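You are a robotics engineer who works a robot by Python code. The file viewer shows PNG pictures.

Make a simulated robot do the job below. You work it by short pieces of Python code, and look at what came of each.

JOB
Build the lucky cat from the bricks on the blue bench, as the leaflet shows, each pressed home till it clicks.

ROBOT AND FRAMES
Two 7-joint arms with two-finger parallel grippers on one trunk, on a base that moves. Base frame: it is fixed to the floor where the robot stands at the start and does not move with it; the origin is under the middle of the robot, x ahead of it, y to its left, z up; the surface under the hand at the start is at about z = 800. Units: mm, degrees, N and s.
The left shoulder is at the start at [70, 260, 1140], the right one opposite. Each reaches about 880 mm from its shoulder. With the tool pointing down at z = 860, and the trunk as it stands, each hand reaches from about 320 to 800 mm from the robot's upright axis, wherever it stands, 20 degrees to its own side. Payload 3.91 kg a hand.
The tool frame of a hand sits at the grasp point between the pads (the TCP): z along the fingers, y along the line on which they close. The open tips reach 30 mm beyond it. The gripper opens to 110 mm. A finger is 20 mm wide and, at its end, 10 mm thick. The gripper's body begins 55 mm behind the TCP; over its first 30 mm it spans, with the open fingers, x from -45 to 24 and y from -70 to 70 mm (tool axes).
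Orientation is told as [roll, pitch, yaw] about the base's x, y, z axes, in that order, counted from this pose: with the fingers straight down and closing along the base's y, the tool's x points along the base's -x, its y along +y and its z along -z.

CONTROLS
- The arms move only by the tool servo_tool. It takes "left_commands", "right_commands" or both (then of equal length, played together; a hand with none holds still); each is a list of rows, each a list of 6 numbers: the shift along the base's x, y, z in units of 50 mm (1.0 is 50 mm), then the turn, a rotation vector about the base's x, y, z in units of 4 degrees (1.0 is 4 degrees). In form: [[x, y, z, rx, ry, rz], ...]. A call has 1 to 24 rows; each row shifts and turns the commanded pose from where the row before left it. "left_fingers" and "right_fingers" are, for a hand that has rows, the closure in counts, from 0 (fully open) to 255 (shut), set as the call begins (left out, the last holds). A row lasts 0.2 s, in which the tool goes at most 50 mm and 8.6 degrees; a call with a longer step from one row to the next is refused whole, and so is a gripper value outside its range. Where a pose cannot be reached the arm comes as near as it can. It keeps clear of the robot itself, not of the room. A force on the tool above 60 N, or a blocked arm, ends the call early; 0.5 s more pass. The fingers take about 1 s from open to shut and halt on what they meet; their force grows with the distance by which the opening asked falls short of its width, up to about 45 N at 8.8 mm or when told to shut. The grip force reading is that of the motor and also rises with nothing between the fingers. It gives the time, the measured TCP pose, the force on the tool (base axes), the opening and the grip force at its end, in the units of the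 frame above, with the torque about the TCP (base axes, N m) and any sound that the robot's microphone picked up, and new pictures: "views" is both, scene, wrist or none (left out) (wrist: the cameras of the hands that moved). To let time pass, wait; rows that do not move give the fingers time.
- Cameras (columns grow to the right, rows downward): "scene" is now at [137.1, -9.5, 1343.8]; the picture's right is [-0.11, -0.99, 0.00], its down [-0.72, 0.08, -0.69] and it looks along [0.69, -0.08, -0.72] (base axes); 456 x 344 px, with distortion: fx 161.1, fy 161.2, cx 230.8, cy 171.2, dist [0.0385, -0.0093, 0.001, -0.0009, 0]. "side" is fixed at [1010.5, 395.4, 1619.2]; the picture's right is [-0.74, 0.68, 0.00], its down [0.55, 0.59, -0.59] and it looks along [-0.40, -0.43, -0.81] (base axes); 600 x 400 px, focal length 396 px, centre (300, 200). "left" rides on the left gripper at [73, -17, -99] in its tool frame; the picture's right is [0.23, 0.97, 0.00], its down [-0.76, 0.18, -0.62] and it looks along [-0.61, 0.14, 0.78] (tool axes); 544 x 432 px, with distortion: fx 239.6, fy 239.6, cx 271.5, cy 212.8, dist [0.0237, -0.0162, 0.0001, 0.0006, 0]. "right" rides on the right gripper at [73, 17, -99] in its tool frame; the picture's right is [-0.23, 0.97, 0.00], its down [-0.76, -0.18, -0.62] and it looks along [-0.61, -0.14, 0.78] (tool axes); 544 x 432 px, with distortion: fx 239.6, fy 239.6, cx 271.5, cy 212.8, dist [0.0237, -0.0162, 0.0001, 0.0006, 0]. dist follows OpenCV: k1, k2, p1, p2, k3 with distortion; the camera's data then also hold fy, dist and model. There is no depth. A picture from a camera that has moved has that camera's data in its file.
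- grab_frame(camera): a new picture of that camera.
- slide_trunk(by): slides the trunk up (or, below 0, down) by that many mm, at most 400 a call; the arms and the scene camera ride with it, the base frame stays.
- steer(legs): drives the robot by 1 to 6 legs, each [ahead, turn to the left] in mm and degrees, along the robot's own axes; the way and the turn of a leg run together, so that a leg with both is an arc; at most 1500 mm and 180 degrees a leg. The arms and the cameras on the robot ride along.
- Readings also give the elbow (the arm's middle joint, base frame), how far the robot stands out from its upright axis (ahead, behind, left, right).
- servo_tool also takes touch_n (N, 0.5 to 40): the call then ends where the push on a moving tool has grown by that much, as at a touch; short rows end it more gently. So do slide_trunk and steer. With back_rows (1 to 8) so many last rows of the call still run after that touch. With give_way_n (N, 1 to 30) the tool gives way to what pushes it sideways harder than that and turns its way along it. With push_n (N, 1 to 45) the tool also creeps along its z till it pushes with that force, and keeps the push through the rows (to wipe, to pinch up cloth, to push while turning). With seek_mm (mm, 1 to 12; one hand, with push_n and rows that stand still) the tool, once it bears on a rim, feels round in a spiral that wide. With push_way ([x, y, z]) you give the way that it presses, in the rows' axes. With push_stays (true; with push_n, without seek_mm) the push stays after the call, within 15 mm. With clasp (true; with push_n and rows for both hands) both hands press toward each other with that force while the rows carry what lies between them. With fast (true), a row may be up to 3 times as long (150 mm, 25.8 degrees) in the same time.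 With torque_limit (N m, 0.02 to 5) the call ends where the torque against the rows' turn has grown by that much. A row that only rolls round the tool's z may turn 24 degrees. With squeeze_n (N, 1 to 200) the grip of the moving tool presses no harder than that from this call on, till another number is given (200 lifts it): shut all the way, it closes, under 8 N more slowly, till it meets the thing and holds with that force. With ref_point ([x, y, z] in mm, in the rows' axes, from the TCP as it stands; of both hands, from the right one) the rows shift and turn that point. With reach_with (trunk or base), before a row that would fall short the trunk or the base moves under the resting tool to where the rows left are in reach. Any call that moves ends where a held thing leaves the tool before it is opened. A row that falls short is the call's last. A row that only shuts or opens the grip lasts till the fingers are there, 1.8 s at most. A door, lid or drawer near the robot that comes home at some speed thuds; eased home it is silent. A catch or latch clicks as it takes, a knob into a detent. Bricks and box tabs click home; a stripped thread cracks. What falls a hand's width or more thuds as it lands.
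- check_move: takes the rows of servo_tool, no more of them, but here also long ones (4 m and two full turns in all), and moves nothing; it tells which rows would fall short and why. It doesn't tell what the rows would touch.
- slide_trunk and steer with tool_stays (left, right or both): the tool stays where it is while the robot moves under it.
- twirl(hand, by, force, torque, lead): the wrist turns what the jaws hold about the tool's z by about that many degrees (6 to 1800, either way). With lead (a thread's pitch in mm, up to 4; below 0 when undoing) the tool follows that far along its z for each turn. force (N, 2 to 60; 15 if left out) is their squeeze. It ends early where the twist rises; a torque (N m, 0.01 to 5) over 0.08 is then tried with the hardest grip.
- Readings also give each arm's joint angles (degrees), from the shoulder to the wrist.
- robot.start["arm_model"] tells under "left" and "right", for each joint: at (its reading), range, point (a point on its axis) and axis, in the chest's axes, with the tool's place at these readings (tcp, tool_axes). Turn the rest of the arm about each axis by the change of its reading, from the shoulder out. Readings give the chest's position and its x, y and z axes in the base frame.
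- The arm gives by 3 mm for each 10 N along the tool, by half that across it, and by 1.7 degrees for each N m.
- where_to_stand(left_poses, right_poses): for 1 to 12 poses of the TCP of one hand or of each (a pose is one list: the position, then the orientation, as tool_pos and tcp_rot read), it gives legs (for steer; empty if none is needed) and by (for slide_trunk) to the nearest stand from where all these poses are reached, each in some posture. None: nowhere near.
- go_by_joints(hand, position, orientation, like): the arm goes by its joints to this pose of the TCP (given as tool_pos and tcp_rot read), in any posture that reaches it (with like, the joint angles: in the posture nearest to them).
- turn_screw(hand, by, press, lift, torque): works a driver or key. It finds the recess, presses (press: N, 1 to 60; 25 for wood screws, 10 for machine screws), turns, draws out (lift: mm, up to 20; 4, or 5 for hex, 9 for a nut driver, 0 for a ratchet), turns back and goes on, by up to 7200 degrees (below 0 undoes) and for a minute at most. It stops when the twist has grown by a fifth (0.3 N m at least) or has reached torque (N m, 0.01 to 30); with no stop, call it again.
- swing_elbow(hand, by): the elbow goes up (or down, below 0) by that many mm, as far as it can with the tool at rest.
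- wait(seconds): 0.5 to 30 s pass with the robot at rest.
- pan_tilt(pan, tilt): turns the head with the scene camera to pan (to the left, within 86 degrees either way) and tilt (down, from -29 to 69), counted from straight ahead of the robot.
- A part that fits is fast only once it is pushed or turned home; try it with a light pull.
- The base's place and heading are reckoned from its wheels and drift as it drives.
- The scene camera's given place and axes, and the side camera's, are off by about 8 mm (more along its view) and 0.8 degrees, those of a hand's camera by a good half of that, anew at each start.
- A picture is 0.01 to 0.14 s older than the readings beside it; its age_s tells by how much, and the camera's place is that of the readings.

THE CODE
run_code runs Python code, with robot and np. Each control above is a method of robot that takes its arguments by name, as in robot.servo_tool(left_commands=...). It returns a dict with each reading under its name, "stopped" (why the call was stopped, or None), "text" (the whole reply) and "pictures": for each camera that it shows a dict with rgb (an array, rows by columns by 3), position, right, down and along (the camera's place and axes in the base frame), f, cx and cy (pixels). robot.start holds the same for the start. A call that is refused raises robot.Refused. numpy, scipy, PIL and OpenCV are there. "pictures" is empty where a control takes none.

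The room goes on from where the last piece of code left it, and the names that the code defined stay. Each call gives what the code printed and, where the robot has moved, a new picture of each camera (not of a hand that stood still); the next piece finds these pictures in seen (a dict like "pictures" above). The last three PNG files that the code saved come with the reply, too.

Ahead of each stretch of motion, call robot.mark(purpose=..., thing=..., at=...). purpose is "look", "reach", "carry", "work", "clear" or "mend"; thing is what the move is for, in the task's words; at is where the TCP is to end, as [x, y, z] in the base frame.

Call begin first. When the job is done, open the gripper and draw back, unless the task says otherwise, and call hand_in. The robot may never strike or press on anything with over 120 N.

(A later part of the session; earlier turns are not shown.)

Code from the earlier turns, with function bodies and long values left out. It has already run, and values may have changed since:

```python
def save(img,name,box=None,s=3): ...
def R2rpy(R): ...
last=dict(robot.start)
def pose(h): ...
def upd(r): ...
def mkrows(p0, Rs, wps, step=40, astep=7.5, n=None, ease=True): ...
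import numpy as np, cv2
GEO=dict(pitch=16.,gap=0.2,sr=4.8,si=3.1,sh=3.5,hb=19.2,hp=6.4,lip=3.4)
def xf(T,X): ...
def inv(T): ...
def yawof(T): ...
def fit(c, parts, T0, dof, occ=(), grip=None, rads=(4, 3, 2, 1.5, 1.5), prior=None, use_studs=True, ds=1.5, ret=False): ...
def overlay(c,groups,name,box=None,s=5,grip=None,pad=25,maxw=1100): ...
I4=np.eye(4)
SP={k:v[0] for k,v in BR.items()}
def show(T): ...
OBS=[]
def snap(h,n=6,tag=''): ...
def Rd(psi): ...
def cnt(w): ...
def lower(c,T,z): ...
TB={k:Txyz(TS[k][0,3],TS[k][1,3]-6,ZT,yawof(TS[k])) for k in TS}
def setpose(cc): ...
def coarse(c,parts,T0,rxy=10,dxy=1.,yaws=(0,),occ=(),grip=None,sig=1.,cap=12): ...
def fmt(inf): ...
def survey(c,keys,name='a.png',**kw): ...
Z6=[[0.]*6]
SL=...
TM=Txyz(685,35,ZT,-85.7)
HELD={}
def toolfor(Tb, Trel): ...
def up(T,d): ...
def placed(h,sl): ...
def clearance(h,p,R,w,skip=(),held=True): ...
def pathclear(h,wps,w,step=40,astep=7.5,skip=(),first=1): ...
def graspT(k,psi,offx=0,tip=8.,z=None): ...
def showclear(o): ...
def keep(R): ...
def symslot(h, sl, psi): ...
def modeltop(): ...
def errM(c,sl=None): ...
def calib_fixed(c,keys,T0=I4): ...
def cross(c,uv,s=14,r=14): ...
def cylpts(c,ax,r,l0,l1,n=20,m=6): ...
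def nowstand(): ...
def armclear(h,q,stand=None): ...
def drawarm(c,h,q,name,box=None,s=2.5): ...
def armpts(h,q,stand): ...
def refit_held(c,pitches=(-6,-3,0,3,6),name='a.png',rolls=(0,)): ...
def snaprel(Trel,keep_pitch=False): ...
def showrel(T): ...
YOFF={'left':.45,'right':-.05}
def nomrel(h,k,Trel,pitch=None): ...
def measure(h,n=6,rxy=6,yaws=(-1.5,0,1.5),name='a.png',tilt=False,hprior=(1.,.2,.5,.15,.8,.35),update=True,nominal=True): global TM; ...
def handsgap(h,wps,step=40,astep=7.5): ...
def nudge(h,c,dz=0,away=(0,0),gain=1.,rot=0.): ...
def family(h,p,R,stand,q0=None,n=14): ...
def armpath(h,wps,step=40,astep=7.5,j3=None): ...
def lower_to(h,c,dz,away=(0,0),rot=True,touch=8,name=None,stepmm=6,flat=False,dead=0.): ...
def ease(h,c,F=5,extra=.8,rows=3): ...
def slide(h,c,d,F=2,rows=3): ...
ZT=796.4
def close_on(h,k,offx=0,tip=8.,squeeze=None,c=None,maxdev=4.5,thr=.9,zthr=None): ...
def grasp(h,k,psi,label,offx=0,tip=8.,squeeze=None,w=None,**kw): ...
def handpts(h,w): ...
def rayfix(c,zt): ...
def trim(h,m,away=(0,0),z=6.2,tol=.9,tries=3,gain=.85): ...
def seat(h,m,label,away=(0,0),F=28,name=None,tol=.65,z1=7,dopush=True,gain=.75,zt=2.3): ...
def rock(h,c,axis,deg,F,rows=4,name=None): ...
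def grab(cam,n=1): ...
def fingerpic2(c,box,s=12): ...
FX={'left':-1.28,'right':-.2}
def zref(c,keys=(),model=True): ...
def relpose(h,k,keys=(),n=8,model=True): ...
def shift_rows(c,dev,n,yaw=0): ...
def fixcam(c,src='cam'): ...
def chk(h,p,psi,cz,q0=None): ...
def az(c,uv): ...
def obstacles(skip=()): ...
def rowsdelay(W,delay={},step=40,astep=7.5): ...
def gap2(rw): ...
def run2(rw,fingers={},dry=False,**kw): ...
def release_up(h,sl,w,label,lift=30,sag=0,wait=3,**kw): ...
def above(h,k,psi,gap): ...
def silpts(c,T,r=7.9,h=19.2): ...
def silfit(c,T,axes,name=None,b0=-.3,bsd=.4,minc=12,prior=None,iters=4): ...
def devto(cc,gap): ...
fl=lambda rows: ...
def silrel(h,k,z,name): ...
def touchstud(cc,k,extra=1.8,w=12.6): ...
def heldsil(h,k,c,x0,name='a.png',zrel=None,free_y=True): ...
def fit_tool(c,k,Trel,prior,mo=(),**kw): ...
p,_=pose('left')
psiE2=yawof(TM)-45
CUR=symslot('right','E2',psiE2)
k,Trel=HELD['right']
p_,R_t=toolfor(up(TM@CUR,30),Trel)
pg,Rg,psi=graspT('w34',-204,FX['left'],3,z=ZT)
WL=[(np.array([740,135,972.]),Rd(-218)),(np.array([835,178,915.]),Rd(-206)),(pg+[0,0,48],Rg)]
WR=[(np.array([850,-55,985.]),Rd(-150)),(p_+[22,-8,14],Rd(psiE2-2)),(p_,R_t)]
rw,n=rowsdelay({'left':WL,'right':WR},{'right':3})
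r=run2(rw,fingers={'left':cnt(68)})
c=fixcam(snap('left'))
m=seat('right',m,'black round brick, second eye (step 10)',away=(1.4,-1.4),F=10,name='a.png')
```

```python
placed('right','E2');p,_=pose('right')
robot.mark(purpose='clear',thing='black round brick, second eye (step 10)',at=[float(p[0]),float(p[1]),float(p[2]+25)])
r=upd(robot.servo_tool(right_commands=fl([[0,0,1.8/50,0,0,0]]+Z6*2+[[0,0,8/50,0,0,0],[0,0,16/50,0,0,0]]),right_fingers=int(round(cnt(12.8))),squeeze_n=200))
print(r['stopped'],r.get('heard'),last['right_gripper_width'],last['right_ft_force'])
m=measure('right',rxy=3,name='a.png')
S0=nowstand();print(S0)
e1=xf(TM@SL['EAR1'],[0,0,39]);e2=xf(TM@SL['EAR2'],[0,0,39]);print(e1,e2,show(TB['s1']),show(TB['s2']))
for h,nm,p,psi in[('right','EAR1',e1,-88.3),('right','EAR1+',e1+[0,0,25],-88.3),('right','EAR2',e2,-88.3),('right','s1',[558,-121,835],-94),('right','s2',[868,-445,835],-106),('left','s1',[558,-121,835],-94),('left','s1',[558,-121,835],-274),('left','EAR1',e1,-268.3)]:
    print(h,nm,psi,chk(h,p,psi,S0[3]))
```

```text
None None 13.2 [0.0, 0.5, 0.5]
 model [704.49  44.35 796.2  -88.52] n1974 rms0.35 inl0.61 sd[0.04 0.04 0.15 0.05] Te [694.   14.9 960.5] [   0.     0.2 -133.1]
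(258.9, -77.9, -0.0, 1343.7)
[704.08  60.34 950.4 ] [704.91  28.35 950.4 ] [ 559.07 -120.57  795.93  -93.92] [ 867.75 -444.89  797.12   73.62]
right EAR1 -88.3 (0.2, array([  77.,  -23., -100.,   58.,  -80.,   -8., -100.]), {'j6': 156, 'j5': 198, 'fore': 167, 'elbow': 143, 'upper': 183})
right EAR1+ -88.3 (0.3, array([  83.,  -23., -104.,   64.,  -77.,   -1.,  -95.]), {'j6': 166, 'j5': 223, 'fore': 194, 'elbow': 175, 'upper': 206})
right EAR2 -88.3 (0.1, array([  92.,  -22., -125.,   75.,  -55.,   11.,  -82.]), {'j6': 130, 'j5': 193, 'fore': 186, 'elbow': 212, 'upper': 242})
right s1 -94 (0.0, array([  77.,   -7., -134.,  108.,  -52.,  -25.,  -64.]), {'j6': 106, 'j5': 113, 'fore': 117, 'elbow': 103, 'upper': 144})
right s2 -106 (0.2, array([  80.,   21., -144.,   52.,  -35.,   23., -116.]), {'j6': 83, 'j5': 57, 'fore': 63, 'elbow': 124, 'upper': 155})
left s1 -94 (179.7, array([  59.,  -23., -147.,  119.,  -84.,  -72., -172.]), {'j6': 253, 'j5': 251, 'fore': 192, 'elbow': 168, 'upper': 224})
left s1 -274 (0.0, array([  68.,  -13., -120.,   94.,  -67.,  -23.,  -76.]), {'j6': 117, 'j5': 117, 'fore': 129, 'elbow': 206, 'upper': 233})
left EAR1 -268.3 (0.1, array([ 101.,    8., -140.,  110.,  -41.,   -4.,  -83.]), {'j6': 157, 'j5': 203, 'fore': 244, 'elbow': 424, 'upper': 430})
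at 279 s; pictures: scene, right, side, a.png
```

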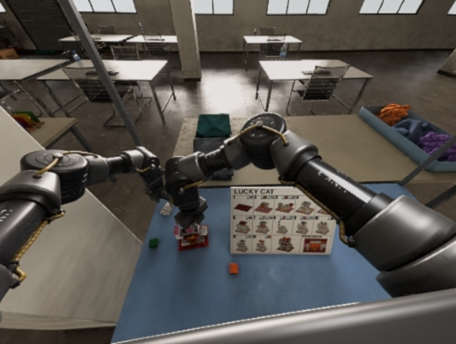

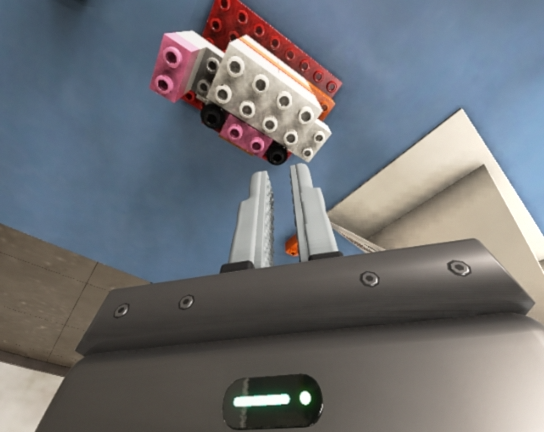

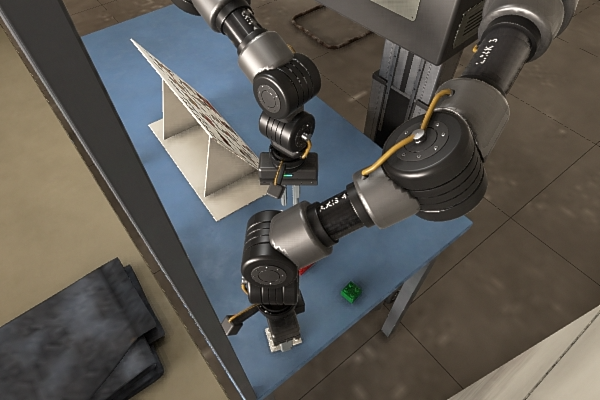

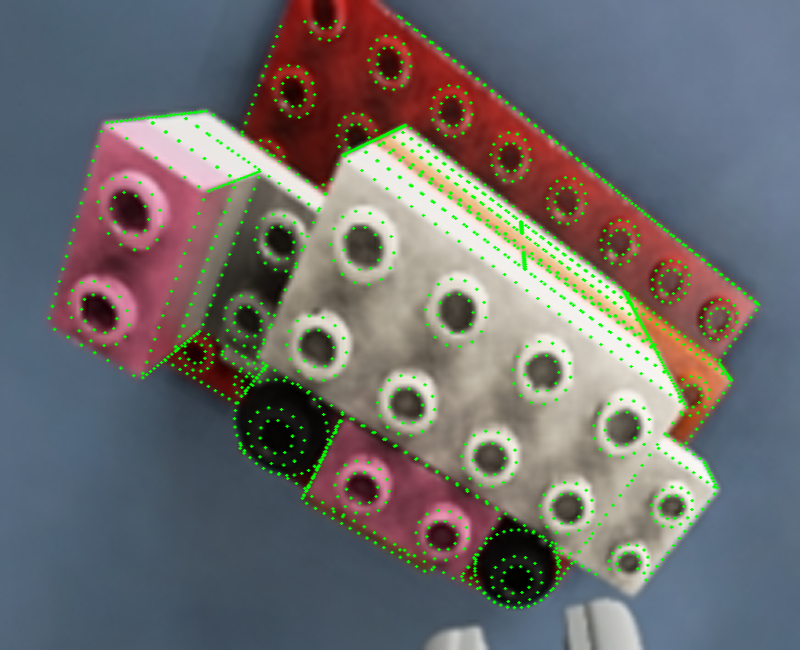

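```python
cw=fixcam(snap('left',n=8));setpose(cw)
T0=TB['w34'].copy();T0=lower(cw,T0,796.4)
T,s_=coarse(cw,[(SP['w34'],I4)],T0,3,.5,(0,),(),cw['grip'])
T,inf=fit(cw,[(SP['w34'],I4)],T,[0,1,5],(),cw['grip'],rads=(1.5,1.2,1.2));print(show(T),fmt(inf))
T2,inf=fit(cw,[(SP['w34'],I4)],T,[0,1,2,5],(),cw['grip'],rads=(1.2,1.2));print(show(T2),fmt(inf));print(zref(cw))
overlay(cw,[[(SP['w34'],T2)]],'a.png',grip=cw['grip'],s=7,pad=12)
TB['w34']=T2
ps,Rs,psi=graspT('s2',-106,0,9,z=ZT);print(ps,psi)
WR=[(np.array([790,-5,975.]),Rd(-130)),(np.array([885,-75,962.]),Rd(-125)),(np.array([895,-220,935.]),Rd(-117)),(np.array([878,-400,900.]),Rd(-108)),(ps+[0,0,52],Rs)]
showclear(pathclear('right',WR,56));print(armpath('right',WR+[(ps,Rs)]));print(clearance('right',ps,Rs,56,skip=['s2']))
pg,Rg,psi=graspT('w34',-204,FX['left'],3,z=T2[2,3]);WL=[(pg+[0,0,7],Rg)]
rw,n=rowsdelay({'left':WL,'right':WR});print(gap2(rw));run2(rw,dry=True)
```

```text
[865.98 185.71 796.4  -24.38] n417 rms0.25 inl0.79 sd[0.09 0.07 0.19]
[866.38 185.6  797.24 -24.38] n402 rms0.19 inl0.79 sd[0.2  0.08 0.41 0.18]
  z refs [[796.4, 0.7], [795.96, 1.01]]
796.256968774943
[ 867.75 -444.89  835.4 ] -106.3798453374769
20 22 24 27 30 40 52 66 68 68 66 64 48 36 36 40 44 48 50 54 55 57 59 61 63 66 68 57 46 40 38 36
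('116 106 104 93 90 97 94 94 96 98 95 93 90 88 86 79 64 56', array([  81.,   21., -145.,   52.,  -35.,   23., -115.]))
{'finger': (162.5, 'leaflet'), 'body': (88.7, 'leaflet')}
[78, 55, 42, 66, 99, 132, 165, 199, 235, 268, 301, 335, 371, 407, 421, 422]
16 every row is in reach
at 279 s; pictures: scene, side, a.png
```

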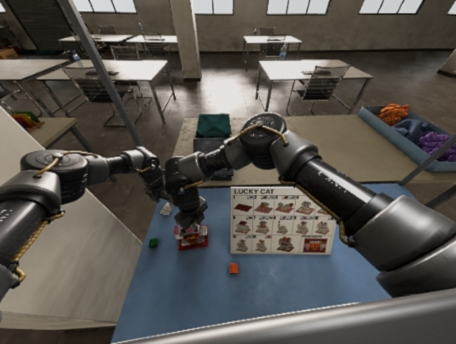

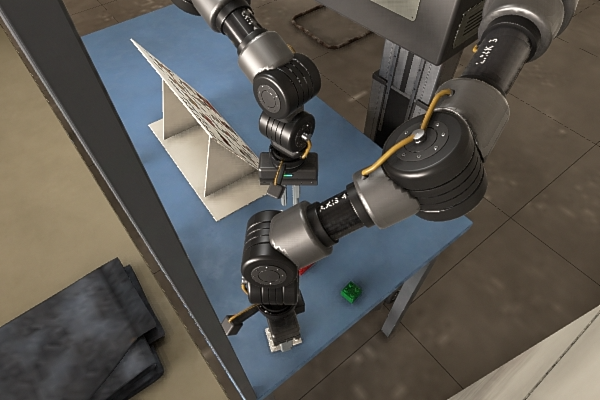

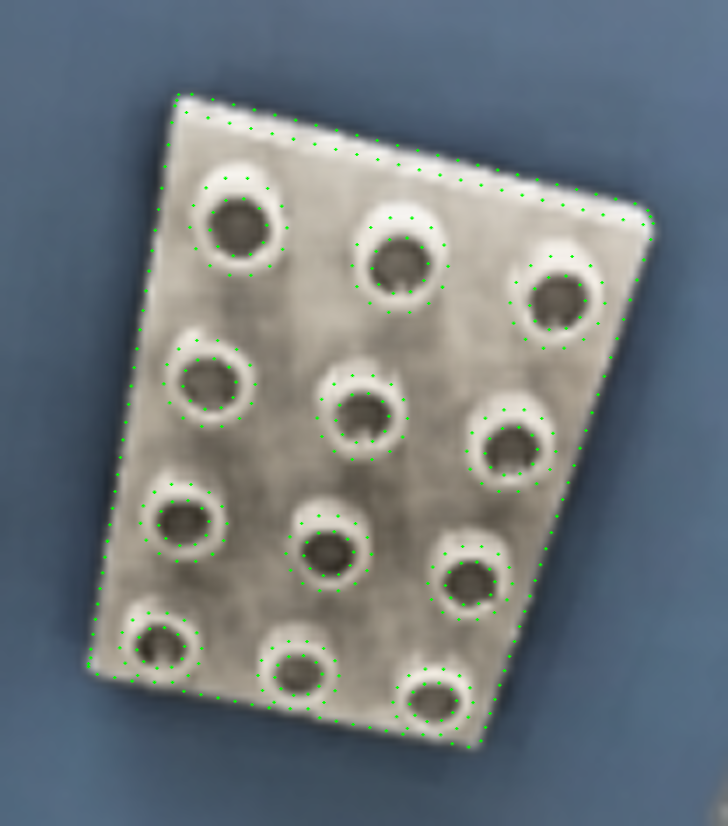

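```python
WR[0]=(np.array([790,-15,975.]),Rd(-133));WR[1]=(np.array([890,-78,962.]),Rd(-128))
o=pathclear('right',WR,56);showclear(o)
rw,n=rowsdelay({'left':WL,'right':WR});g=gap2(rw);print(g)
assert min(g)>40 and min(x[0] for x in o)>15
robot.mark(purpose='reach',thing='white 3x4 plate (step 11) and far orange slope (step 12)',at=[float(x) for x in pg])
r=run2(rw,fingers={'right':cnt(56)})
c=fixcam(snap('right'));setpose(c);keep(survey(c,['s2'],name='b.png'));print(armclear('right',last['right_joint angles']))
cw=relpose('left','w34',model=False);overlay(cw,[[(SP['w34'],cw['T'])]],'a.png',grip=cw['grip'],s=6,pad=12)
T2,inf=fit(cw,[(SP['w34'],I4)],cw['T'],[0,1,2,5],(),cw['grip'],rads=(1.2,1.2));print(show(T2),fmt(inf),showrel(inv(cw['Te'])@T2))
```

```text
20 22 24 27 31 41 53 62 64 67 69 70 54 41 38 42 45 48 51 54 55 57 59 61 63 66 68 57 46 40 38 36
[80, 60, 53, 76, 108, 134, 170, 202, 236, 268, 301, 336, 371, 407, 421, 422]
s2 [ 868.27 -446.63  797.47   73.68] d [ 0.52 -1.74  0.35  0.06] n194 rms0.36 inl0.61 sd[0.39 0.11 0.88 0.5 ]
{'j6': 78, 'j5': 95, 'fore': 106, 'elbow': 142, 'upper': 176}
  z refs [[796.4, 0.7]]
 rel [ 0.28 -0.61 41.07  0.07  0.04 -0.17] n425 rms0.28 inl0.61 sd[0.07 0.05 0.15] z 796.4 F [0.5, 0.3, -0.3]
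[867.9  185.23 796.49 -24.28] n297 rms0.25 inl0.58 sd[0.15 0.07 0.32 0.18] [ 0.33 -0.61 40.98  0.07  0.04 -0.15]
at 282 s; pictures: scene, right, left, side, b.png, a.png
```

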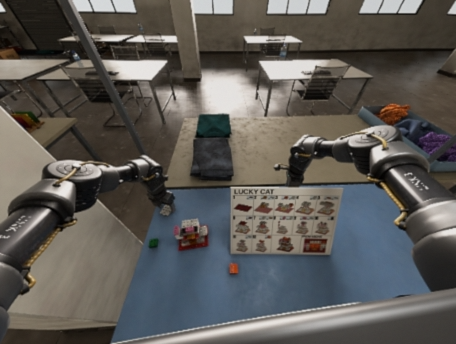

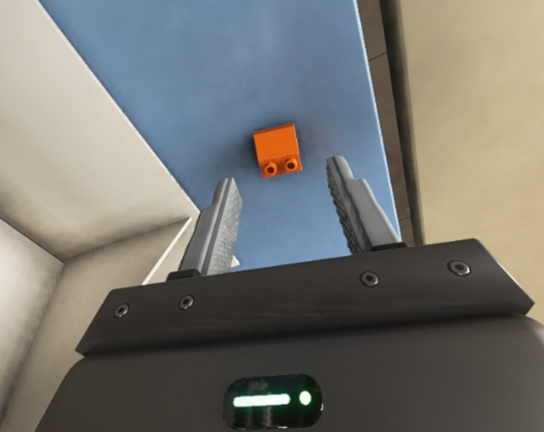

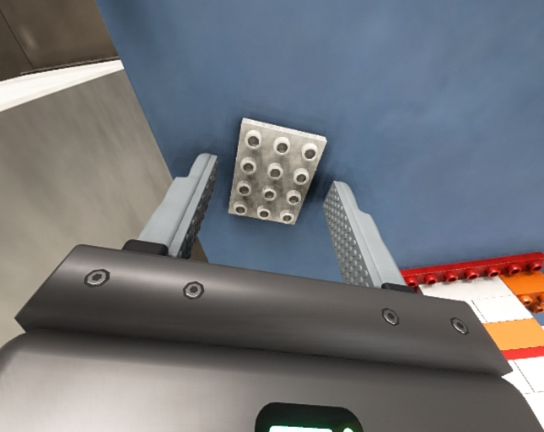

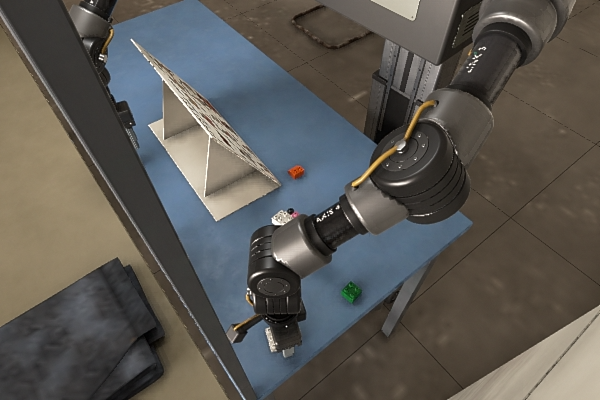

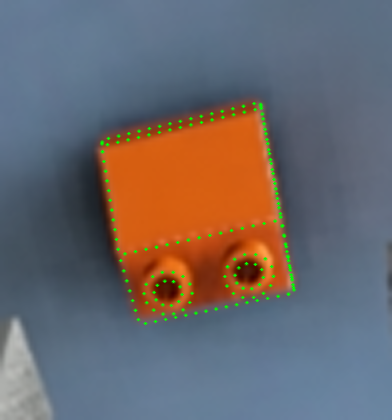

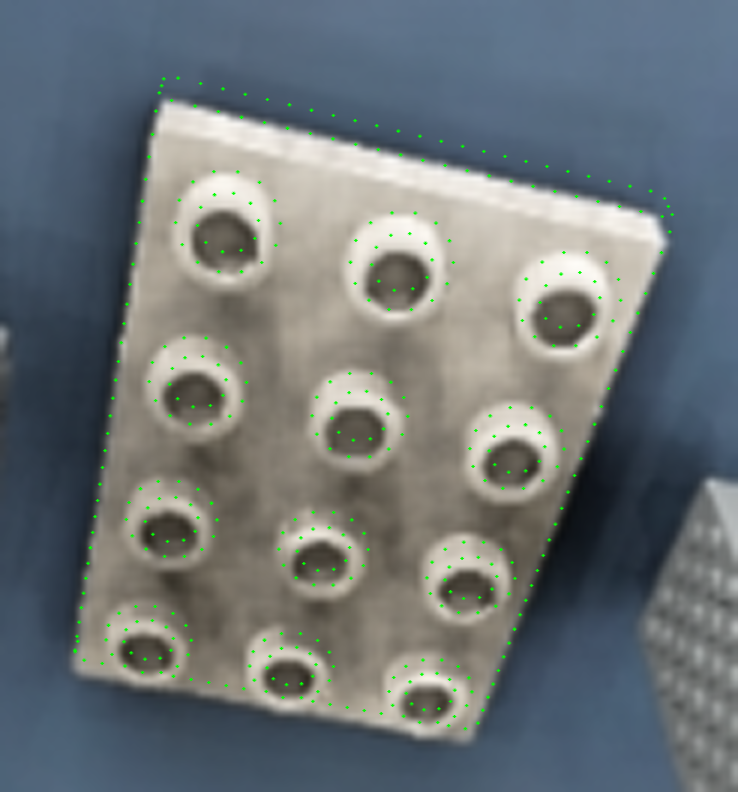

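```python
def multifit(c,k,T0,dof=(0,1,2,5),offs=(-3,-2,-1,0,1,2),verbose=True,occ=()):
    out=[]
    for o in offs:
        T=T0.copy();T[:3,3]+=c['Te'][:3,0]*o
        T,inf=fit(c,[(SP[k],I4)],T,[0,1,5],occ,c['grip'],rads=(1.5,1.2,1.2));T,inf=fit(c,[(SP[k],I4)],T,list(dof),occ,c['grip'],rads=(1.2,1.2))
        out.append((inf['inl']-inf['rms']*.5,T,inf))
        if verbose: print(o,showrel(inv(c['Te'])@T),fmt(inf))
    return max(out,key=lambda x:x[0])[1:]
T,inf=multifit(cw,'w34',cw['T']);TB['w34']=T;print(show(T));overlay(cw,[[(SP['w34'],T)]],'a.png',grip=cw['grip'],s=6,pad=12)
c=fixcam(snap('right',n=8));setpose(c);T,inf=multifit(c,'s2',TB['s2']);TB['s2']=T;print(show(T));overlay(c,[[(SP['s2'],T)]],'b.png',grip=c['grip'],s=9,pad=12)
```

```text
-3 [-1.45 -0.62 40.77  0.07  0.04 -0.2 ] n401 rms0.20 inl0.80 sd[0.18 0.06 0.28 0.16]
-2 [-1.45 -0.62 40.78  0.07  0.04 -0.2 ] n399 rms0.20 inl0.80 sd[0.18 0.06 0.28 0.16]
-1 [-1.44 -0.62 40.77  0.07  0.04 -0.19] n399 rms0.19 inl0.80 sd[0.18 0.06 0.28 0.16]
0 [ 0.33 -0.61 40.98  0.07  0.04 -0.14] n299 rms0.25 inl0.58 sd[0.15 0.07 0.32 0.18]
1 [ 0.51 -0.61 40.94  0.07  0.04 -0.13] n264 rms0.24 inl0.55 sd[0.2  0.07 0.33 0.19]
2 [ 1.9  -0.64 40.63  0.07  0.04 -0.12] n238 rms0.25 inl0.41 sd[0.2  0.08 0.35 0.2 ]
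[866.28 185.98 796.69 -24.23]
-3 [-5.63 -1.46 88.71 -0.03 -0.12 -0.31] n106 rms0.25 inl0.35 sd[0.99 0.13 1.85 0.65]
-2 [-4.11 -1.48 87.72 -0.03 -0.12 -0.31] n132 rms0.25 inl0.43 sd[0.63 0.12 1.46 0.57]
-1 [-2.87 -1.51 88.33 -0.03 -0.12 -0.3 ] n169 rms0.29 inl0.63 sd[0.49 0.12 1.19 0.51]
0 [-2.95 -1.53 88.53 -0.03 -0.12 -0.23] n171 rms0.29 inl0.64 sd[0.48 0.12 1.17 0.51]
1 [-1.28 -1.54 88.26 -0.03 -0.12 -0.36] n182 rms0.24 inl0.79 sd[0.41 0.11 0.9  0.48]
2 [-1.16 -1.54 88.01 -0.03 -0.12 -0.42] n179 rms0.23 inl0.79 sd[0.41 0.11 0.9  0.48]
[ 868.84 -444.88  798.59   73.76]
at 282 s; pictures: a.png, b.png
```

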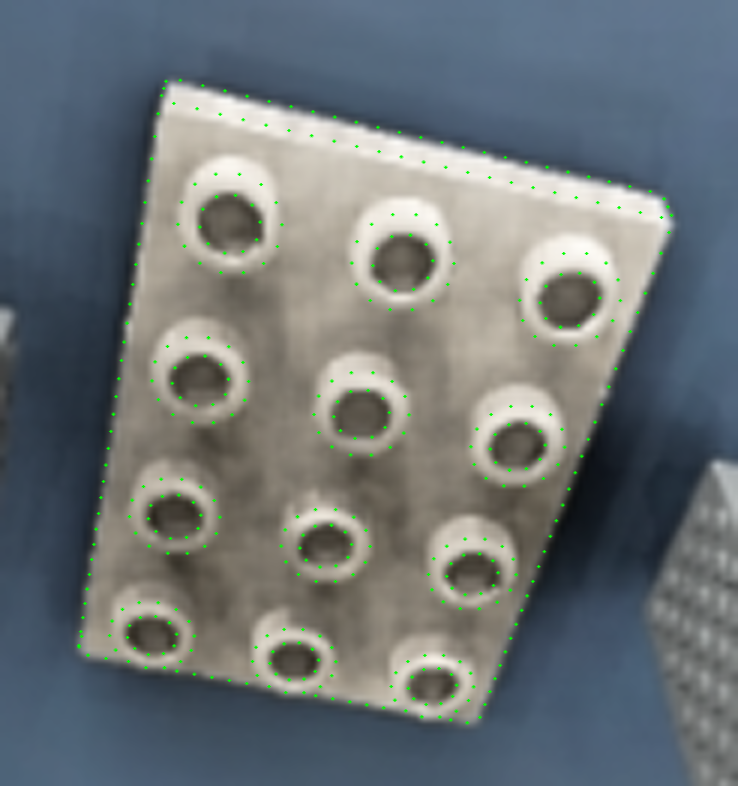

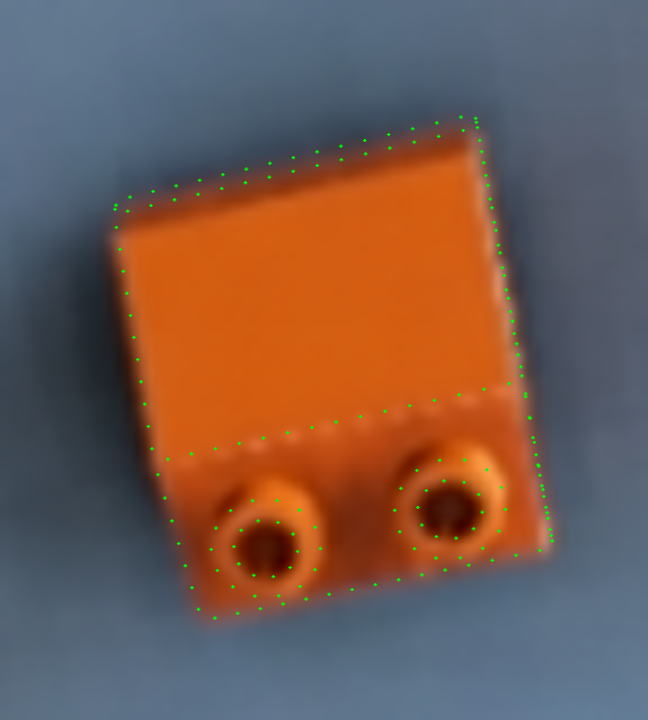

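```python
print(GEO)
cs2=[fixcam(o) for o in OBS if o['hand']=='right' and o['Tt'][1,3]<-360 and o['Tt'][0,3]>800][-9:]
print([o['Te'][:3,3].round() for o in cs2])
views=[cs2[-1],[o for o in cs2 if abs(o['Te'][2,3]-880)<4 and o['Te'][1,3]>-400][0]]
lip0=GEO['lip']
for lip in(3,4,5,6,7,8):
    GEO['lip']=lip;s=''
    for v in views:
        T0=TB['s2'].copy();T0[2,3]=797;T,inf=multifit(v,'s2',T0,offs=(-2,-1,0,1),verbose=False);s+=' | %s %s'%(show(T),fmt(inf)[:22])
    print(lip,s)
GEO['lip']=lip0
save(views[0],'a.png',box=(240,110,320,190),s=11);save(views[1],'b.png',box=(335,40,435,130),s=9)
```

```text
{'pitch': 16.0, 'gap': 0.19491736388344147, 'sr': 4.661135931352706, 'si': 2.734075486051458, 'sh': 4.27404214872353, 'hb': 19.2, 'hp': 6.4, 'lip': 3.4}
[array([ 828., -377.,  880.]), array([ 819., -374.,  856.]), array([ 818., -374.,  848.]), array([ 818., -374.,  848.]), array([ 871., -444.,  887.]), array([ 871., -444.,  887.])]
3  | [ 868.75 -445.13  798.15   73.79] n182 rms0.24 inl0.76 s | [ 867.71 -444.98  796.98   73.6 ] n179 rms0.23 inl0.83 s
4  | [ 868.97 -444.47  799.37   73.79] n179 rms0.21 inl0.79 s | [ 867.89 -444.58  797.71   73.63] n180 rms0.22 inl0.84 s
5  | [ 869.12 -444.13  799.82   73.67] n176 rms0.21 inl0.77 s | [ 868.03 -444.26  798.27   73.54] n178 rms0.24 inl0.83 s
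6  | [ 869.21 -443.92  800.09   73.59] n173 rms0.22 inl0.73 s | [ 867.85 -444.72  797.45   73.53] n163 rms0.22 inl0.73 s
7  | [ 868.44 -446.11  796.38   73.55] n195 rms0.25 inl0.72 s | [ 867.49 -445.62  795.82   73.48] n189 rms0.28 inl0.85 s
8  | [ 868.7  -445.36  797.67   73.61] n183 rms0.22 inl0.80 s | [ 867.67 -445.18  796.56   73.47] n183 rms0.21 inl0.88 s
at 282 s; pictures: a.png, b.png
```

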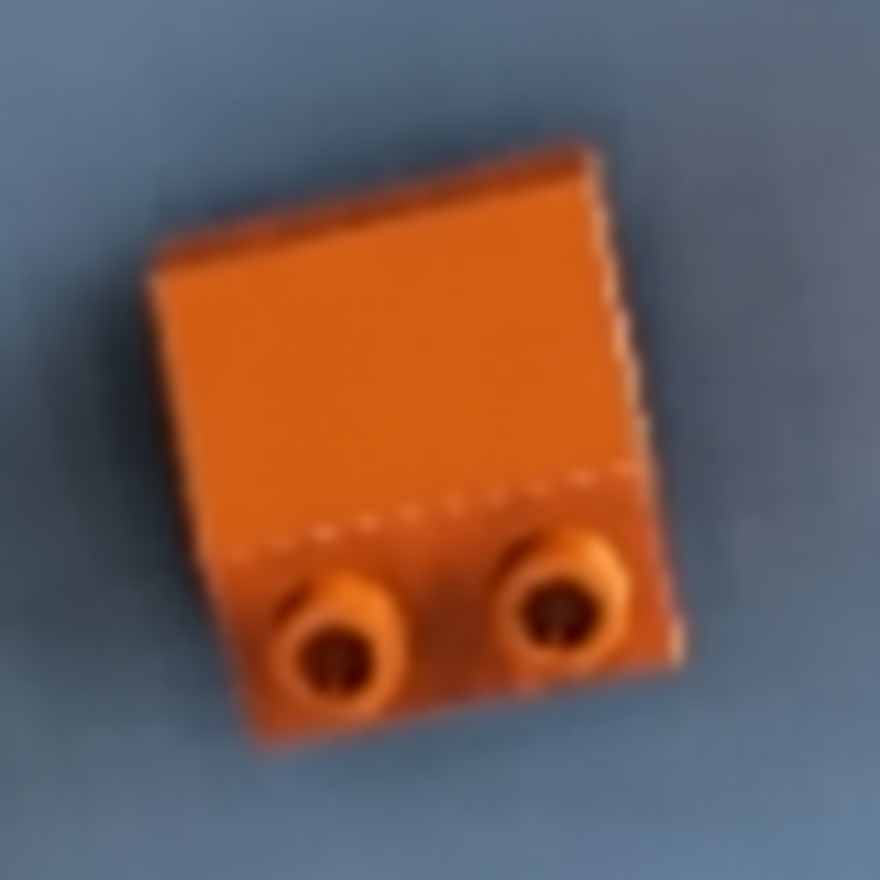

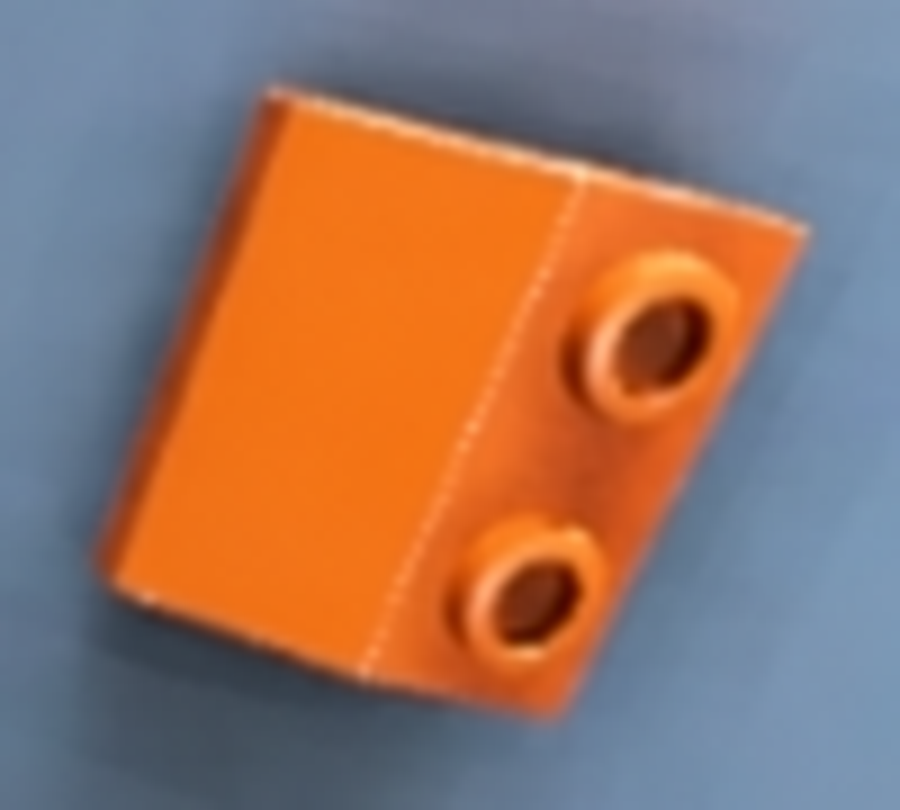

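```python
for lip in(7.7,8,8.5,9,9.6,10.2):
    GEO['lip']=lip;s=''
    for v in views:
        T0=TB['s2'].copy();T0[2,3]=797;T,inf=multifit(v,'s2',T0,offs=(-2,-1,0,1),verbose=False);s+=' | %s %s'%(show(T),fmt(inf)[:22])
    print(lip,s)
GEO['lip']=8.5
v=views[0];T,inf=multifit(v,'s2',T0,offs=(-2,-1,0,1),verbose=False);overlay(v,[[(SP['s2'],T)]],'a.png',grip=v['grip'],s=10,pad=12);TB['s2']=T
```

```text
7.7  | [ 868.63 -445.58  797.29   73.6 ] n186 rms0.23 inl0.81 s | [ 867.61 -445.3   796.35   73.5 ] n182 rms0.23 inl0.87 s
8  | [ 868.7  -445.36  797.67   73.61] n183 rms0.22 inl0.80 s | [ 867.67 -445.18  796.56   73.47] n183 rms0.21 inl0.88 s
8.5  | [ 868.81 -445.08  798.12   73.53] n184 rms0.21 inl0.80 s | [ 867.75 -445.03  796.82   73.45] n186 rms0.20 inl0.86 s
9  | [ 868.9  -444.85  798.46   73.48] n180 rms0.21 inl0.79 s | [ 867.83 -444.86  797.09   73.42] n182 rms0.21 inl0.85 s
9.6  | [ 869.01 -444.57  798.9    73.43] n180 rms0.21 inl0.77 s | [ 867.93 -444.64  797.49   73.39] n179 rms0.24 inl0.84 s
10.2  | [ 869.12 -444.32  799.3    73.44] n179 rms0.23 inl0.74 s | [ 867.88 -444.76  797.25   73.35] n186 rms0.28 inl0.77 s
at 282 s; pictures: a.png
```

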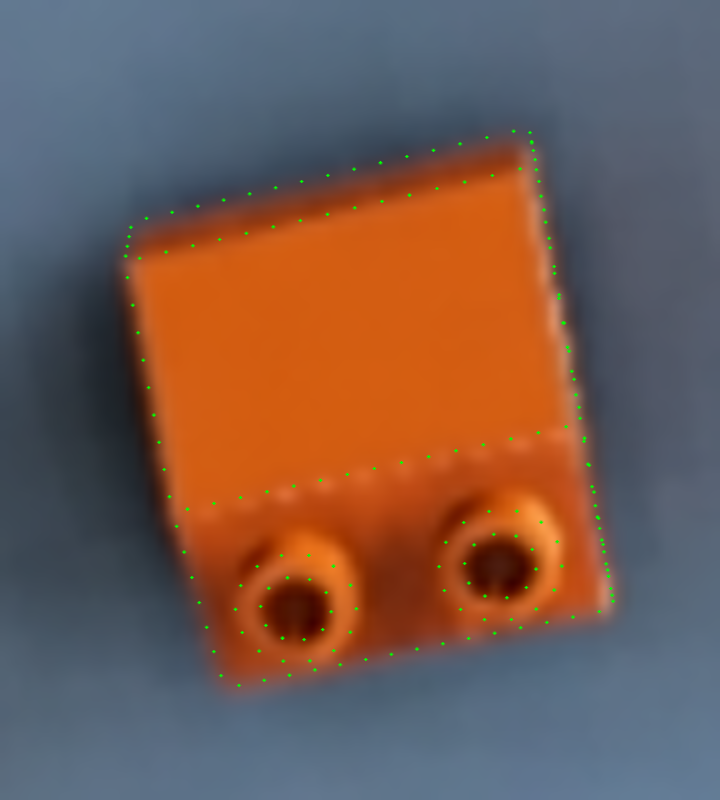

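```python
GEO['lip']=8.0
setpose(cw);rel=(inv(cw['Te'])@TB['w34'])[:3,3];d=cw['Te'][:3,:3]@(rel-[FX['left'],YOFF['left'],33.6]);d[:2]*=.7;print(d)
T,inf=multifit(v,'s2',T0,offs=(-2,-1,0,1),verbose=False);TB['s2']=lower(v,T,797.)
ps,Rs,psi=graspT('s2',-106,0,9,z=797.);setpose(v)
rr_=mkrows(*pose('right'),[(ps+[0,0,22],Rs),(ps,Rs)],18,7.5);n=len(rr_)
rl=fl([[d[0]/50,d[1]/50,d[2]/n/50,0,0,0]]+[[0,0,d[2]/n/50,0,0,0]]*(n-1))
r=run2({'left':rl,'right':rr_});print(last['left_ft_force'],last['right_ft_force'])
cw=fixcam(snap('left',n=8));setpose(cw);T,inf=multifit(cw,'w34',TB['w34'],offs=(-2,-1,0,1));TB['w34']=T
c=fixcam(snap('right',n=8));setpose(c);T,inf=multifit(c,'s2',TB['s2'],offs=(-2,-1,0,1,2));TB['s2']=T;print(show(T),c['Te'][:3,3])
```

```text
[ 0.2   0.73 -7.19]
[0.2, -0.9, -0.4] [-0.3, -0.5, 1.1]
-2 [-4.79 -0.43 32.42 -0.    0.05 -0.25] n192 rms0.21 inl0.36 sd[0.23 0.08 0.32 0.21]
-1 [-4.21 -0.42 32.54 -0.    0.05 -0.25] n242 rms0.23 inl0.39 sd[0.2  0.08 0.32 0.19]
0 [-3.08 -0.42 32.53 -0.    0.05 -0.26] n274 rms0.22 inl0.48 sd[0.23 0.07 0.3  0.18]
1 [-1.13 -0.41 32.74 -0.    0.05 -0.23] n394 rms0.19 inl0.78 sd[0.17 0.06 0.25 0.15]
-2 [ 0.19  1.25 39.23 -0.    0.47  1.11] n126 rms0.28 inl0.56 sd[0.4  0.11 0.65 0.53]
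-1 [ 0.6   1.27 39.87 -0.    0.47  0.94] n146 rms0.30 inl0.66 sd[0.34 0.11 0.57 0.49]
0 [ 0.61  1.29 39.86 -0.    0.47  0.84] n147 rms0.30 inl0.67 sd[0.34 0.11 0.57 0.49]
1 [ 2.07  1.21 40.55 -0.    0.47  1.52] n82 rms0.24 inl0.38 sd[0.52 0.1  0.72 0.55]
2 [ 3.03  1.27 40.91 -0.    0.47  1.15] n96 rms0.24 inl0.50 sd[0.38 0.11 0.74 0.53]
[ 867.6  -445.77  796.83   73.06] [ 866.28 -445.69  836.7 ]
at 283 s; pictures: scene, right, left, side
```

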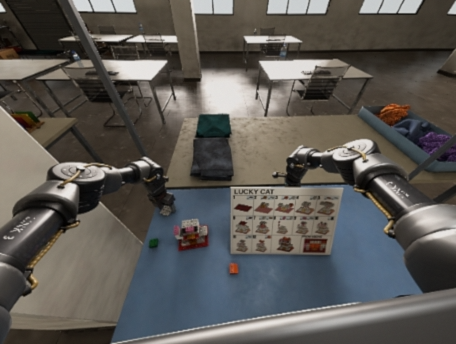

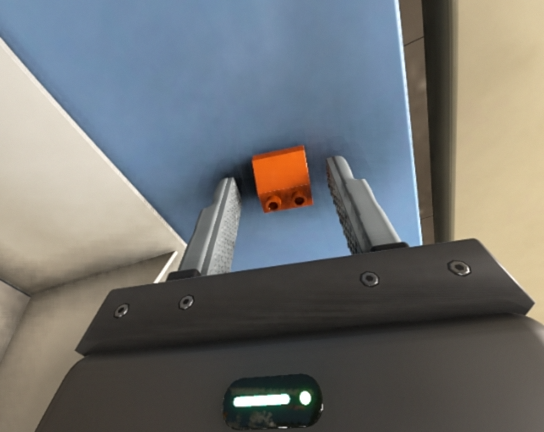

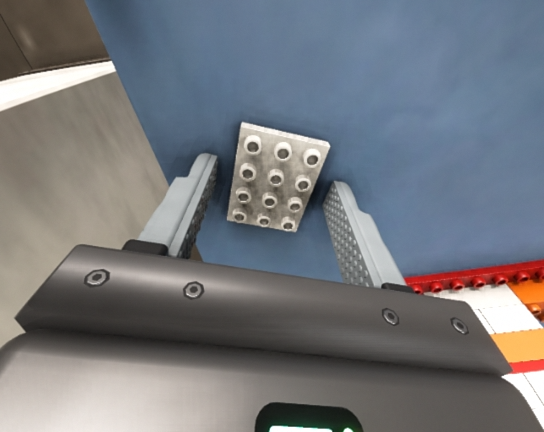

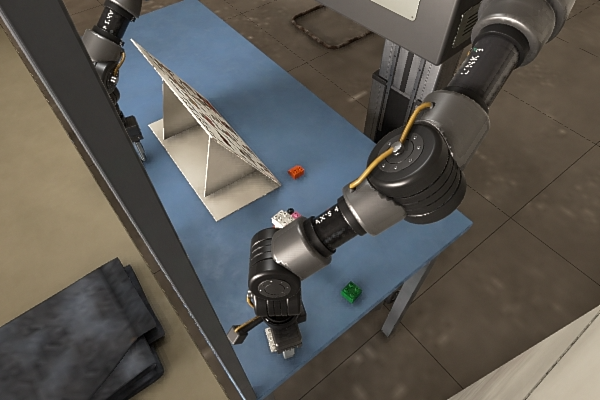

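```python
relL=inv(cw['Te'])@TB['w34'];relR=inv(c['Te'])@TB['s2']
r=upd(robot.servo_tool(left_commands=Z6,right_commands=Z6,left_fingers=255,right_fingers=255))
print(last['left_gripper_width'],last['left_gripper_force'],last['right_gripper_width'],last['right_gripper_force'],last['left_ft_force'],last['right_ft_force'])
def heldfit(h,k,rel,name,zsd=.3,offs=(-1.5,-.75,0,.75,1.5)):
    c=fixcam(snap(h,n=8,tag='grip '+k));setpose(c);out=[]
    for o in offs:
        T=nomrel(h,k,rel);T[0,3]+=o;Tb,inf=fit_tool(c,k,T,[2,.2,zsd,.12,.15,.3],rads=(1.5,1.5,1.2,1.2));out.append((inf['inl']-inf['rms']*.5,Tb,inf));print(o,showrel(inv(c['Te'])@Tb),fmt(inf))
    _,Tb,inf=max(out,key=lambda x:x[0]);HELD[h]=(k,inv(c['Te'])@Tb);overlay(c,[[(SP[k],Tb)]],name,grip=c['grip'],s=7,pad=14);return c
cw=heldfit('left','w34',relL,'a.png');c=heldfit('right','s2',relR,'b.png')
```

```text
46.4 44.6 30.4 45.7 [-0.3, 0.3, -0.2] [0.3, 0.0, -0.5]
-1.5 [-1.48  0.36 32.84  0.    0.01 -0.18] n436 rms0.25 inl0.73 sd[0.12 0.06 0.18 0.12 0.13 0.13]
-0.75 [-1.45  0.36 32.82  0.    0.   -0.17] n432 rms0.24 inl0.74 sd[0.12 0.06 0.18 0.12 0.13 0.13]
0 [-1.43  0.35 32.82  0.   -0.   -0.17] n432 rms0.24 inl0.74 sd[0.12 0.06 0.18 0.12 0.13 0.13]
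0.75 [-1.34  0.34 32.75  0.   -0.03 -0.16] n403 rms0.21 inl0.74 sd[0.13 0.06 0.19 0.12 0.13 0.13]
1.5 [ 0.7   0.35 32.8  -0.01  0.03 -0.19] n295 rms0.22 inl0.56 sd[0.11 0.07 0.21 0.12 0.14 0.14]
-1.5 [-0.33 -0.03 39.76 -0.01  0.02  0.02] n118 rms0.29 inl0.49 sd[0.2  0.12 0.28 0.12 0.15 0.27]
-0.75 [ 0.44  0.04 39.91 -0.01  0.01  0.04] n136 rms0.24 inl0.63 sd[0.17 0.12 0.27 0.12 0.15 0.26]
0 [ 0.45  0.04 39.9  -0.01  0.01  0.04] n133 rms0.24 inl0.63 sd[0.17 0.12 0.27 0.12 0.15 0.26]
0.75 [ 0.45  0.04 39.88 -0.01  0.    0.05] n139 rms0.24 inl0.64 sd[0.17 0.12 0.27 0.12 0.15 0.26]
1.5 [ 2.2   0.04 39.89 -0.01 -0.    0.02] n63 rms0.28 inl0.18 sd[0.36 0.12 0.29 0.12 0.15 0.28]
at 285 s; pictures: scene, right, left, side, a.png, b.png
```

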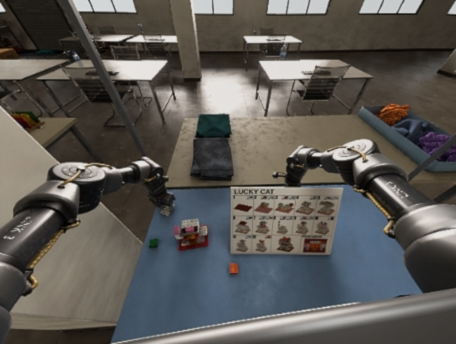

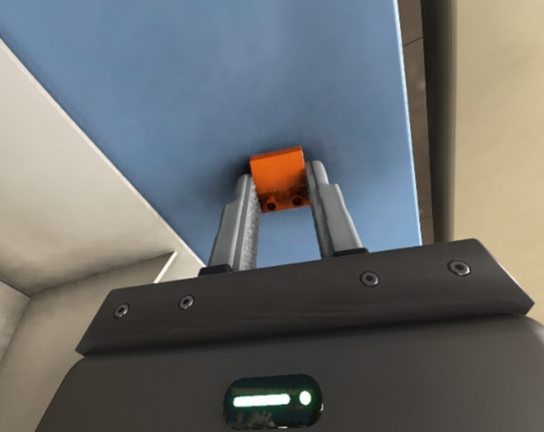

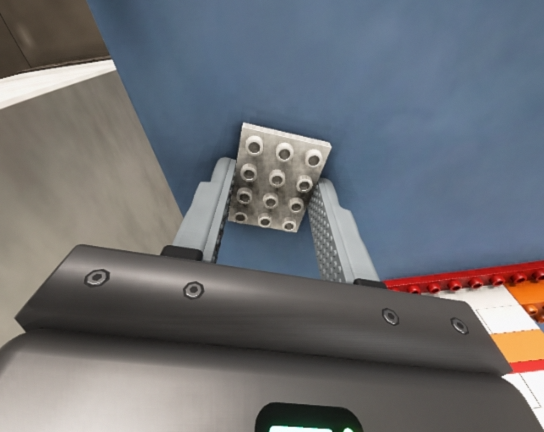

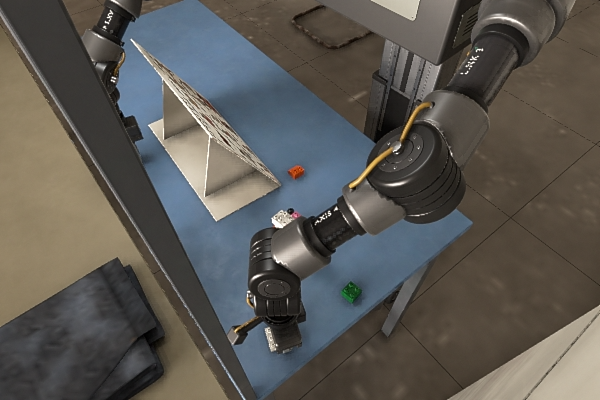

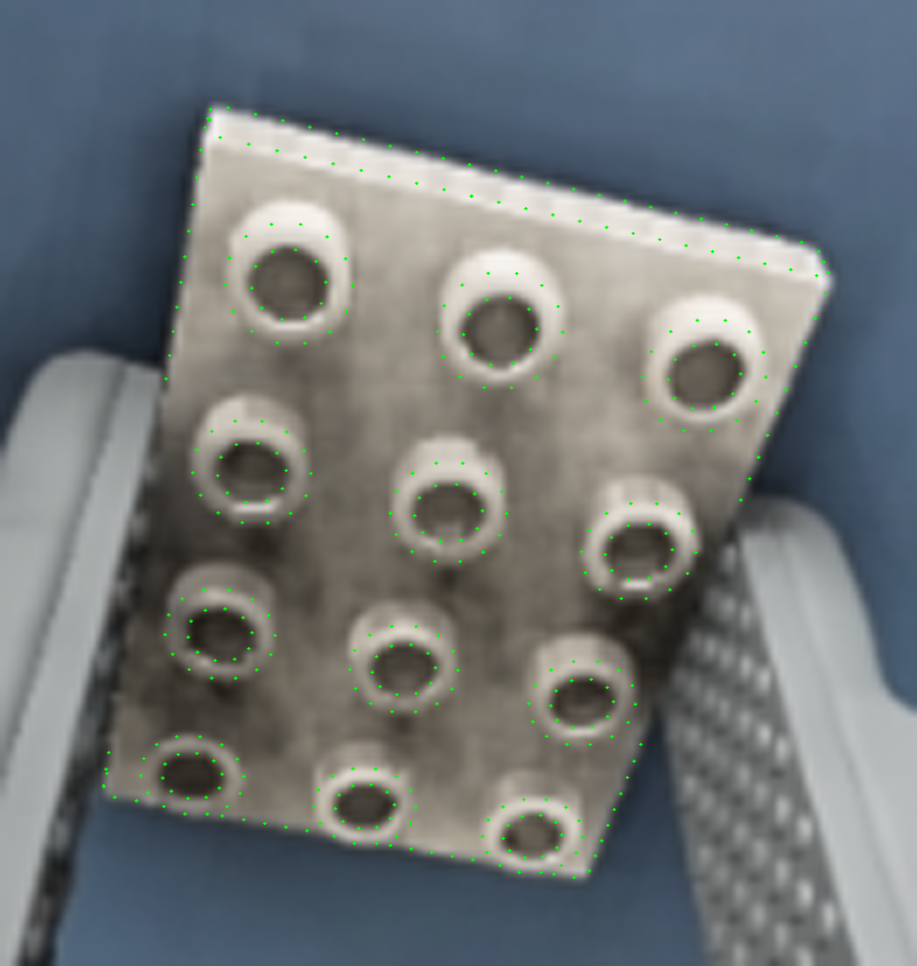

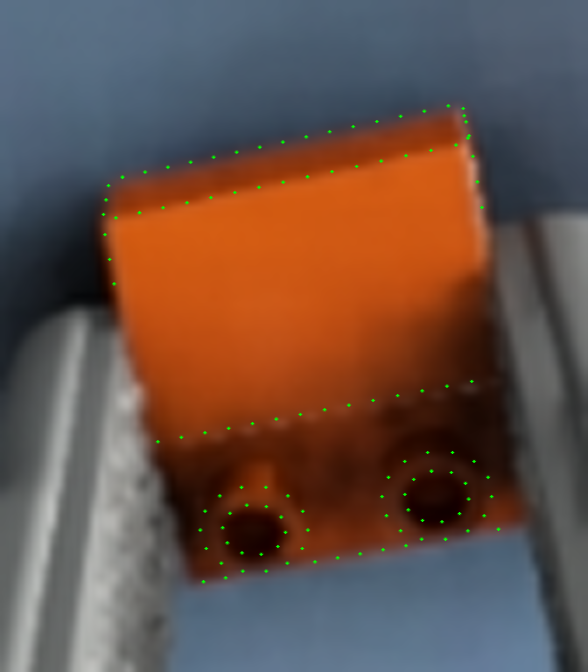

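```python
psiT=yawof(TM)-180;CUR=symslot('left','TOP',psiT);k,Trel=HELD['left'];p_,R_t=toolfor(up(TM@CUR,15),Trel);print(p_,R2rpy(R_t))
pL,RL=pose('left');pR,RR=pose('right')
WL=[(pL+[0,0,30],RL),(np.array([822,145,950.]),Rd(-225)),(p_+[16,15,12],Rd(psiT+4)),(p_,R_t)]
WR=[(pR+[0,0,35],RR),(np.array([880,-390,920.]),Rd(-106)),(np.array([897,-260,960.]),Rd(-106)),(np.array([897,-170,982.]),Rd(-106))]
o1=pathclear('left',WL,48);o2=pathclear('right',WR,33);showclear(o1);print(armpath('left',WL));showclear(o2);print(armpath('right',WR))
print('seat',clearance('left',p_-[0,0,15],R_t,48,held=False))
rw,n=rowsdelay({'left':WL,'right':WR});g=gap2(rw);print(g)
assert min(g)>40 and min(x[0] for x in o1+o2)>8
robot.mark(purpose='carry',thing='white 3x4 plate (step 11)',at=[float(x) for x in p_-[0,0,15]])
r=run2(rw)
m=measure('left',rxy=5,name='a.png');print(errM(m))
```

```text
[712.87  43.25 952.75] [ 0.    0.03 91.32]
36 36 47 58 70 77 84 78 69 60 49 39 30 23 18 18 19 21 20 19 15 11(h:Ms19)
('269 262 246 234 219 203 189 177 165 151 141', array([  90.,   14., -118.,  105.,  -63.,   -7.,  -90.]))
88 88 84 77 72 68 66 65 64 64 65 64 65 65 62 60 58 56 54 54
('75 77 86 93 99 106 112 115 118 120', array([  89.,   -3., -119.,   48.,  -67.,   18., -110.]))
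seat {'finger': (-0.0, 'M16'), 'body': (71.4, 'leaflet')}
[422, 423, 397, 342, 286, 237, 198, 156, 129, 106, 107]
 held w34 [-1.41  0.21 32.75  0.01  0.01 -0.18] n440 rms0.26 inl0.70 sd[0.09 0.06 0.09 0.12 0.14 0.14]
 model [706.45  46.24 796.79 -88.24] n1222 rms0.34 inl0.69 sd[0.05 0.07 0.22 0.08] Te [713.9  45.3 952.7] [ 0.4 -0.1 91.4]
[-0.24 -0.96 14.35 -0.36  0.06 -0.21]
at 287 s; pictures: scene, right, left, side, a.png
```

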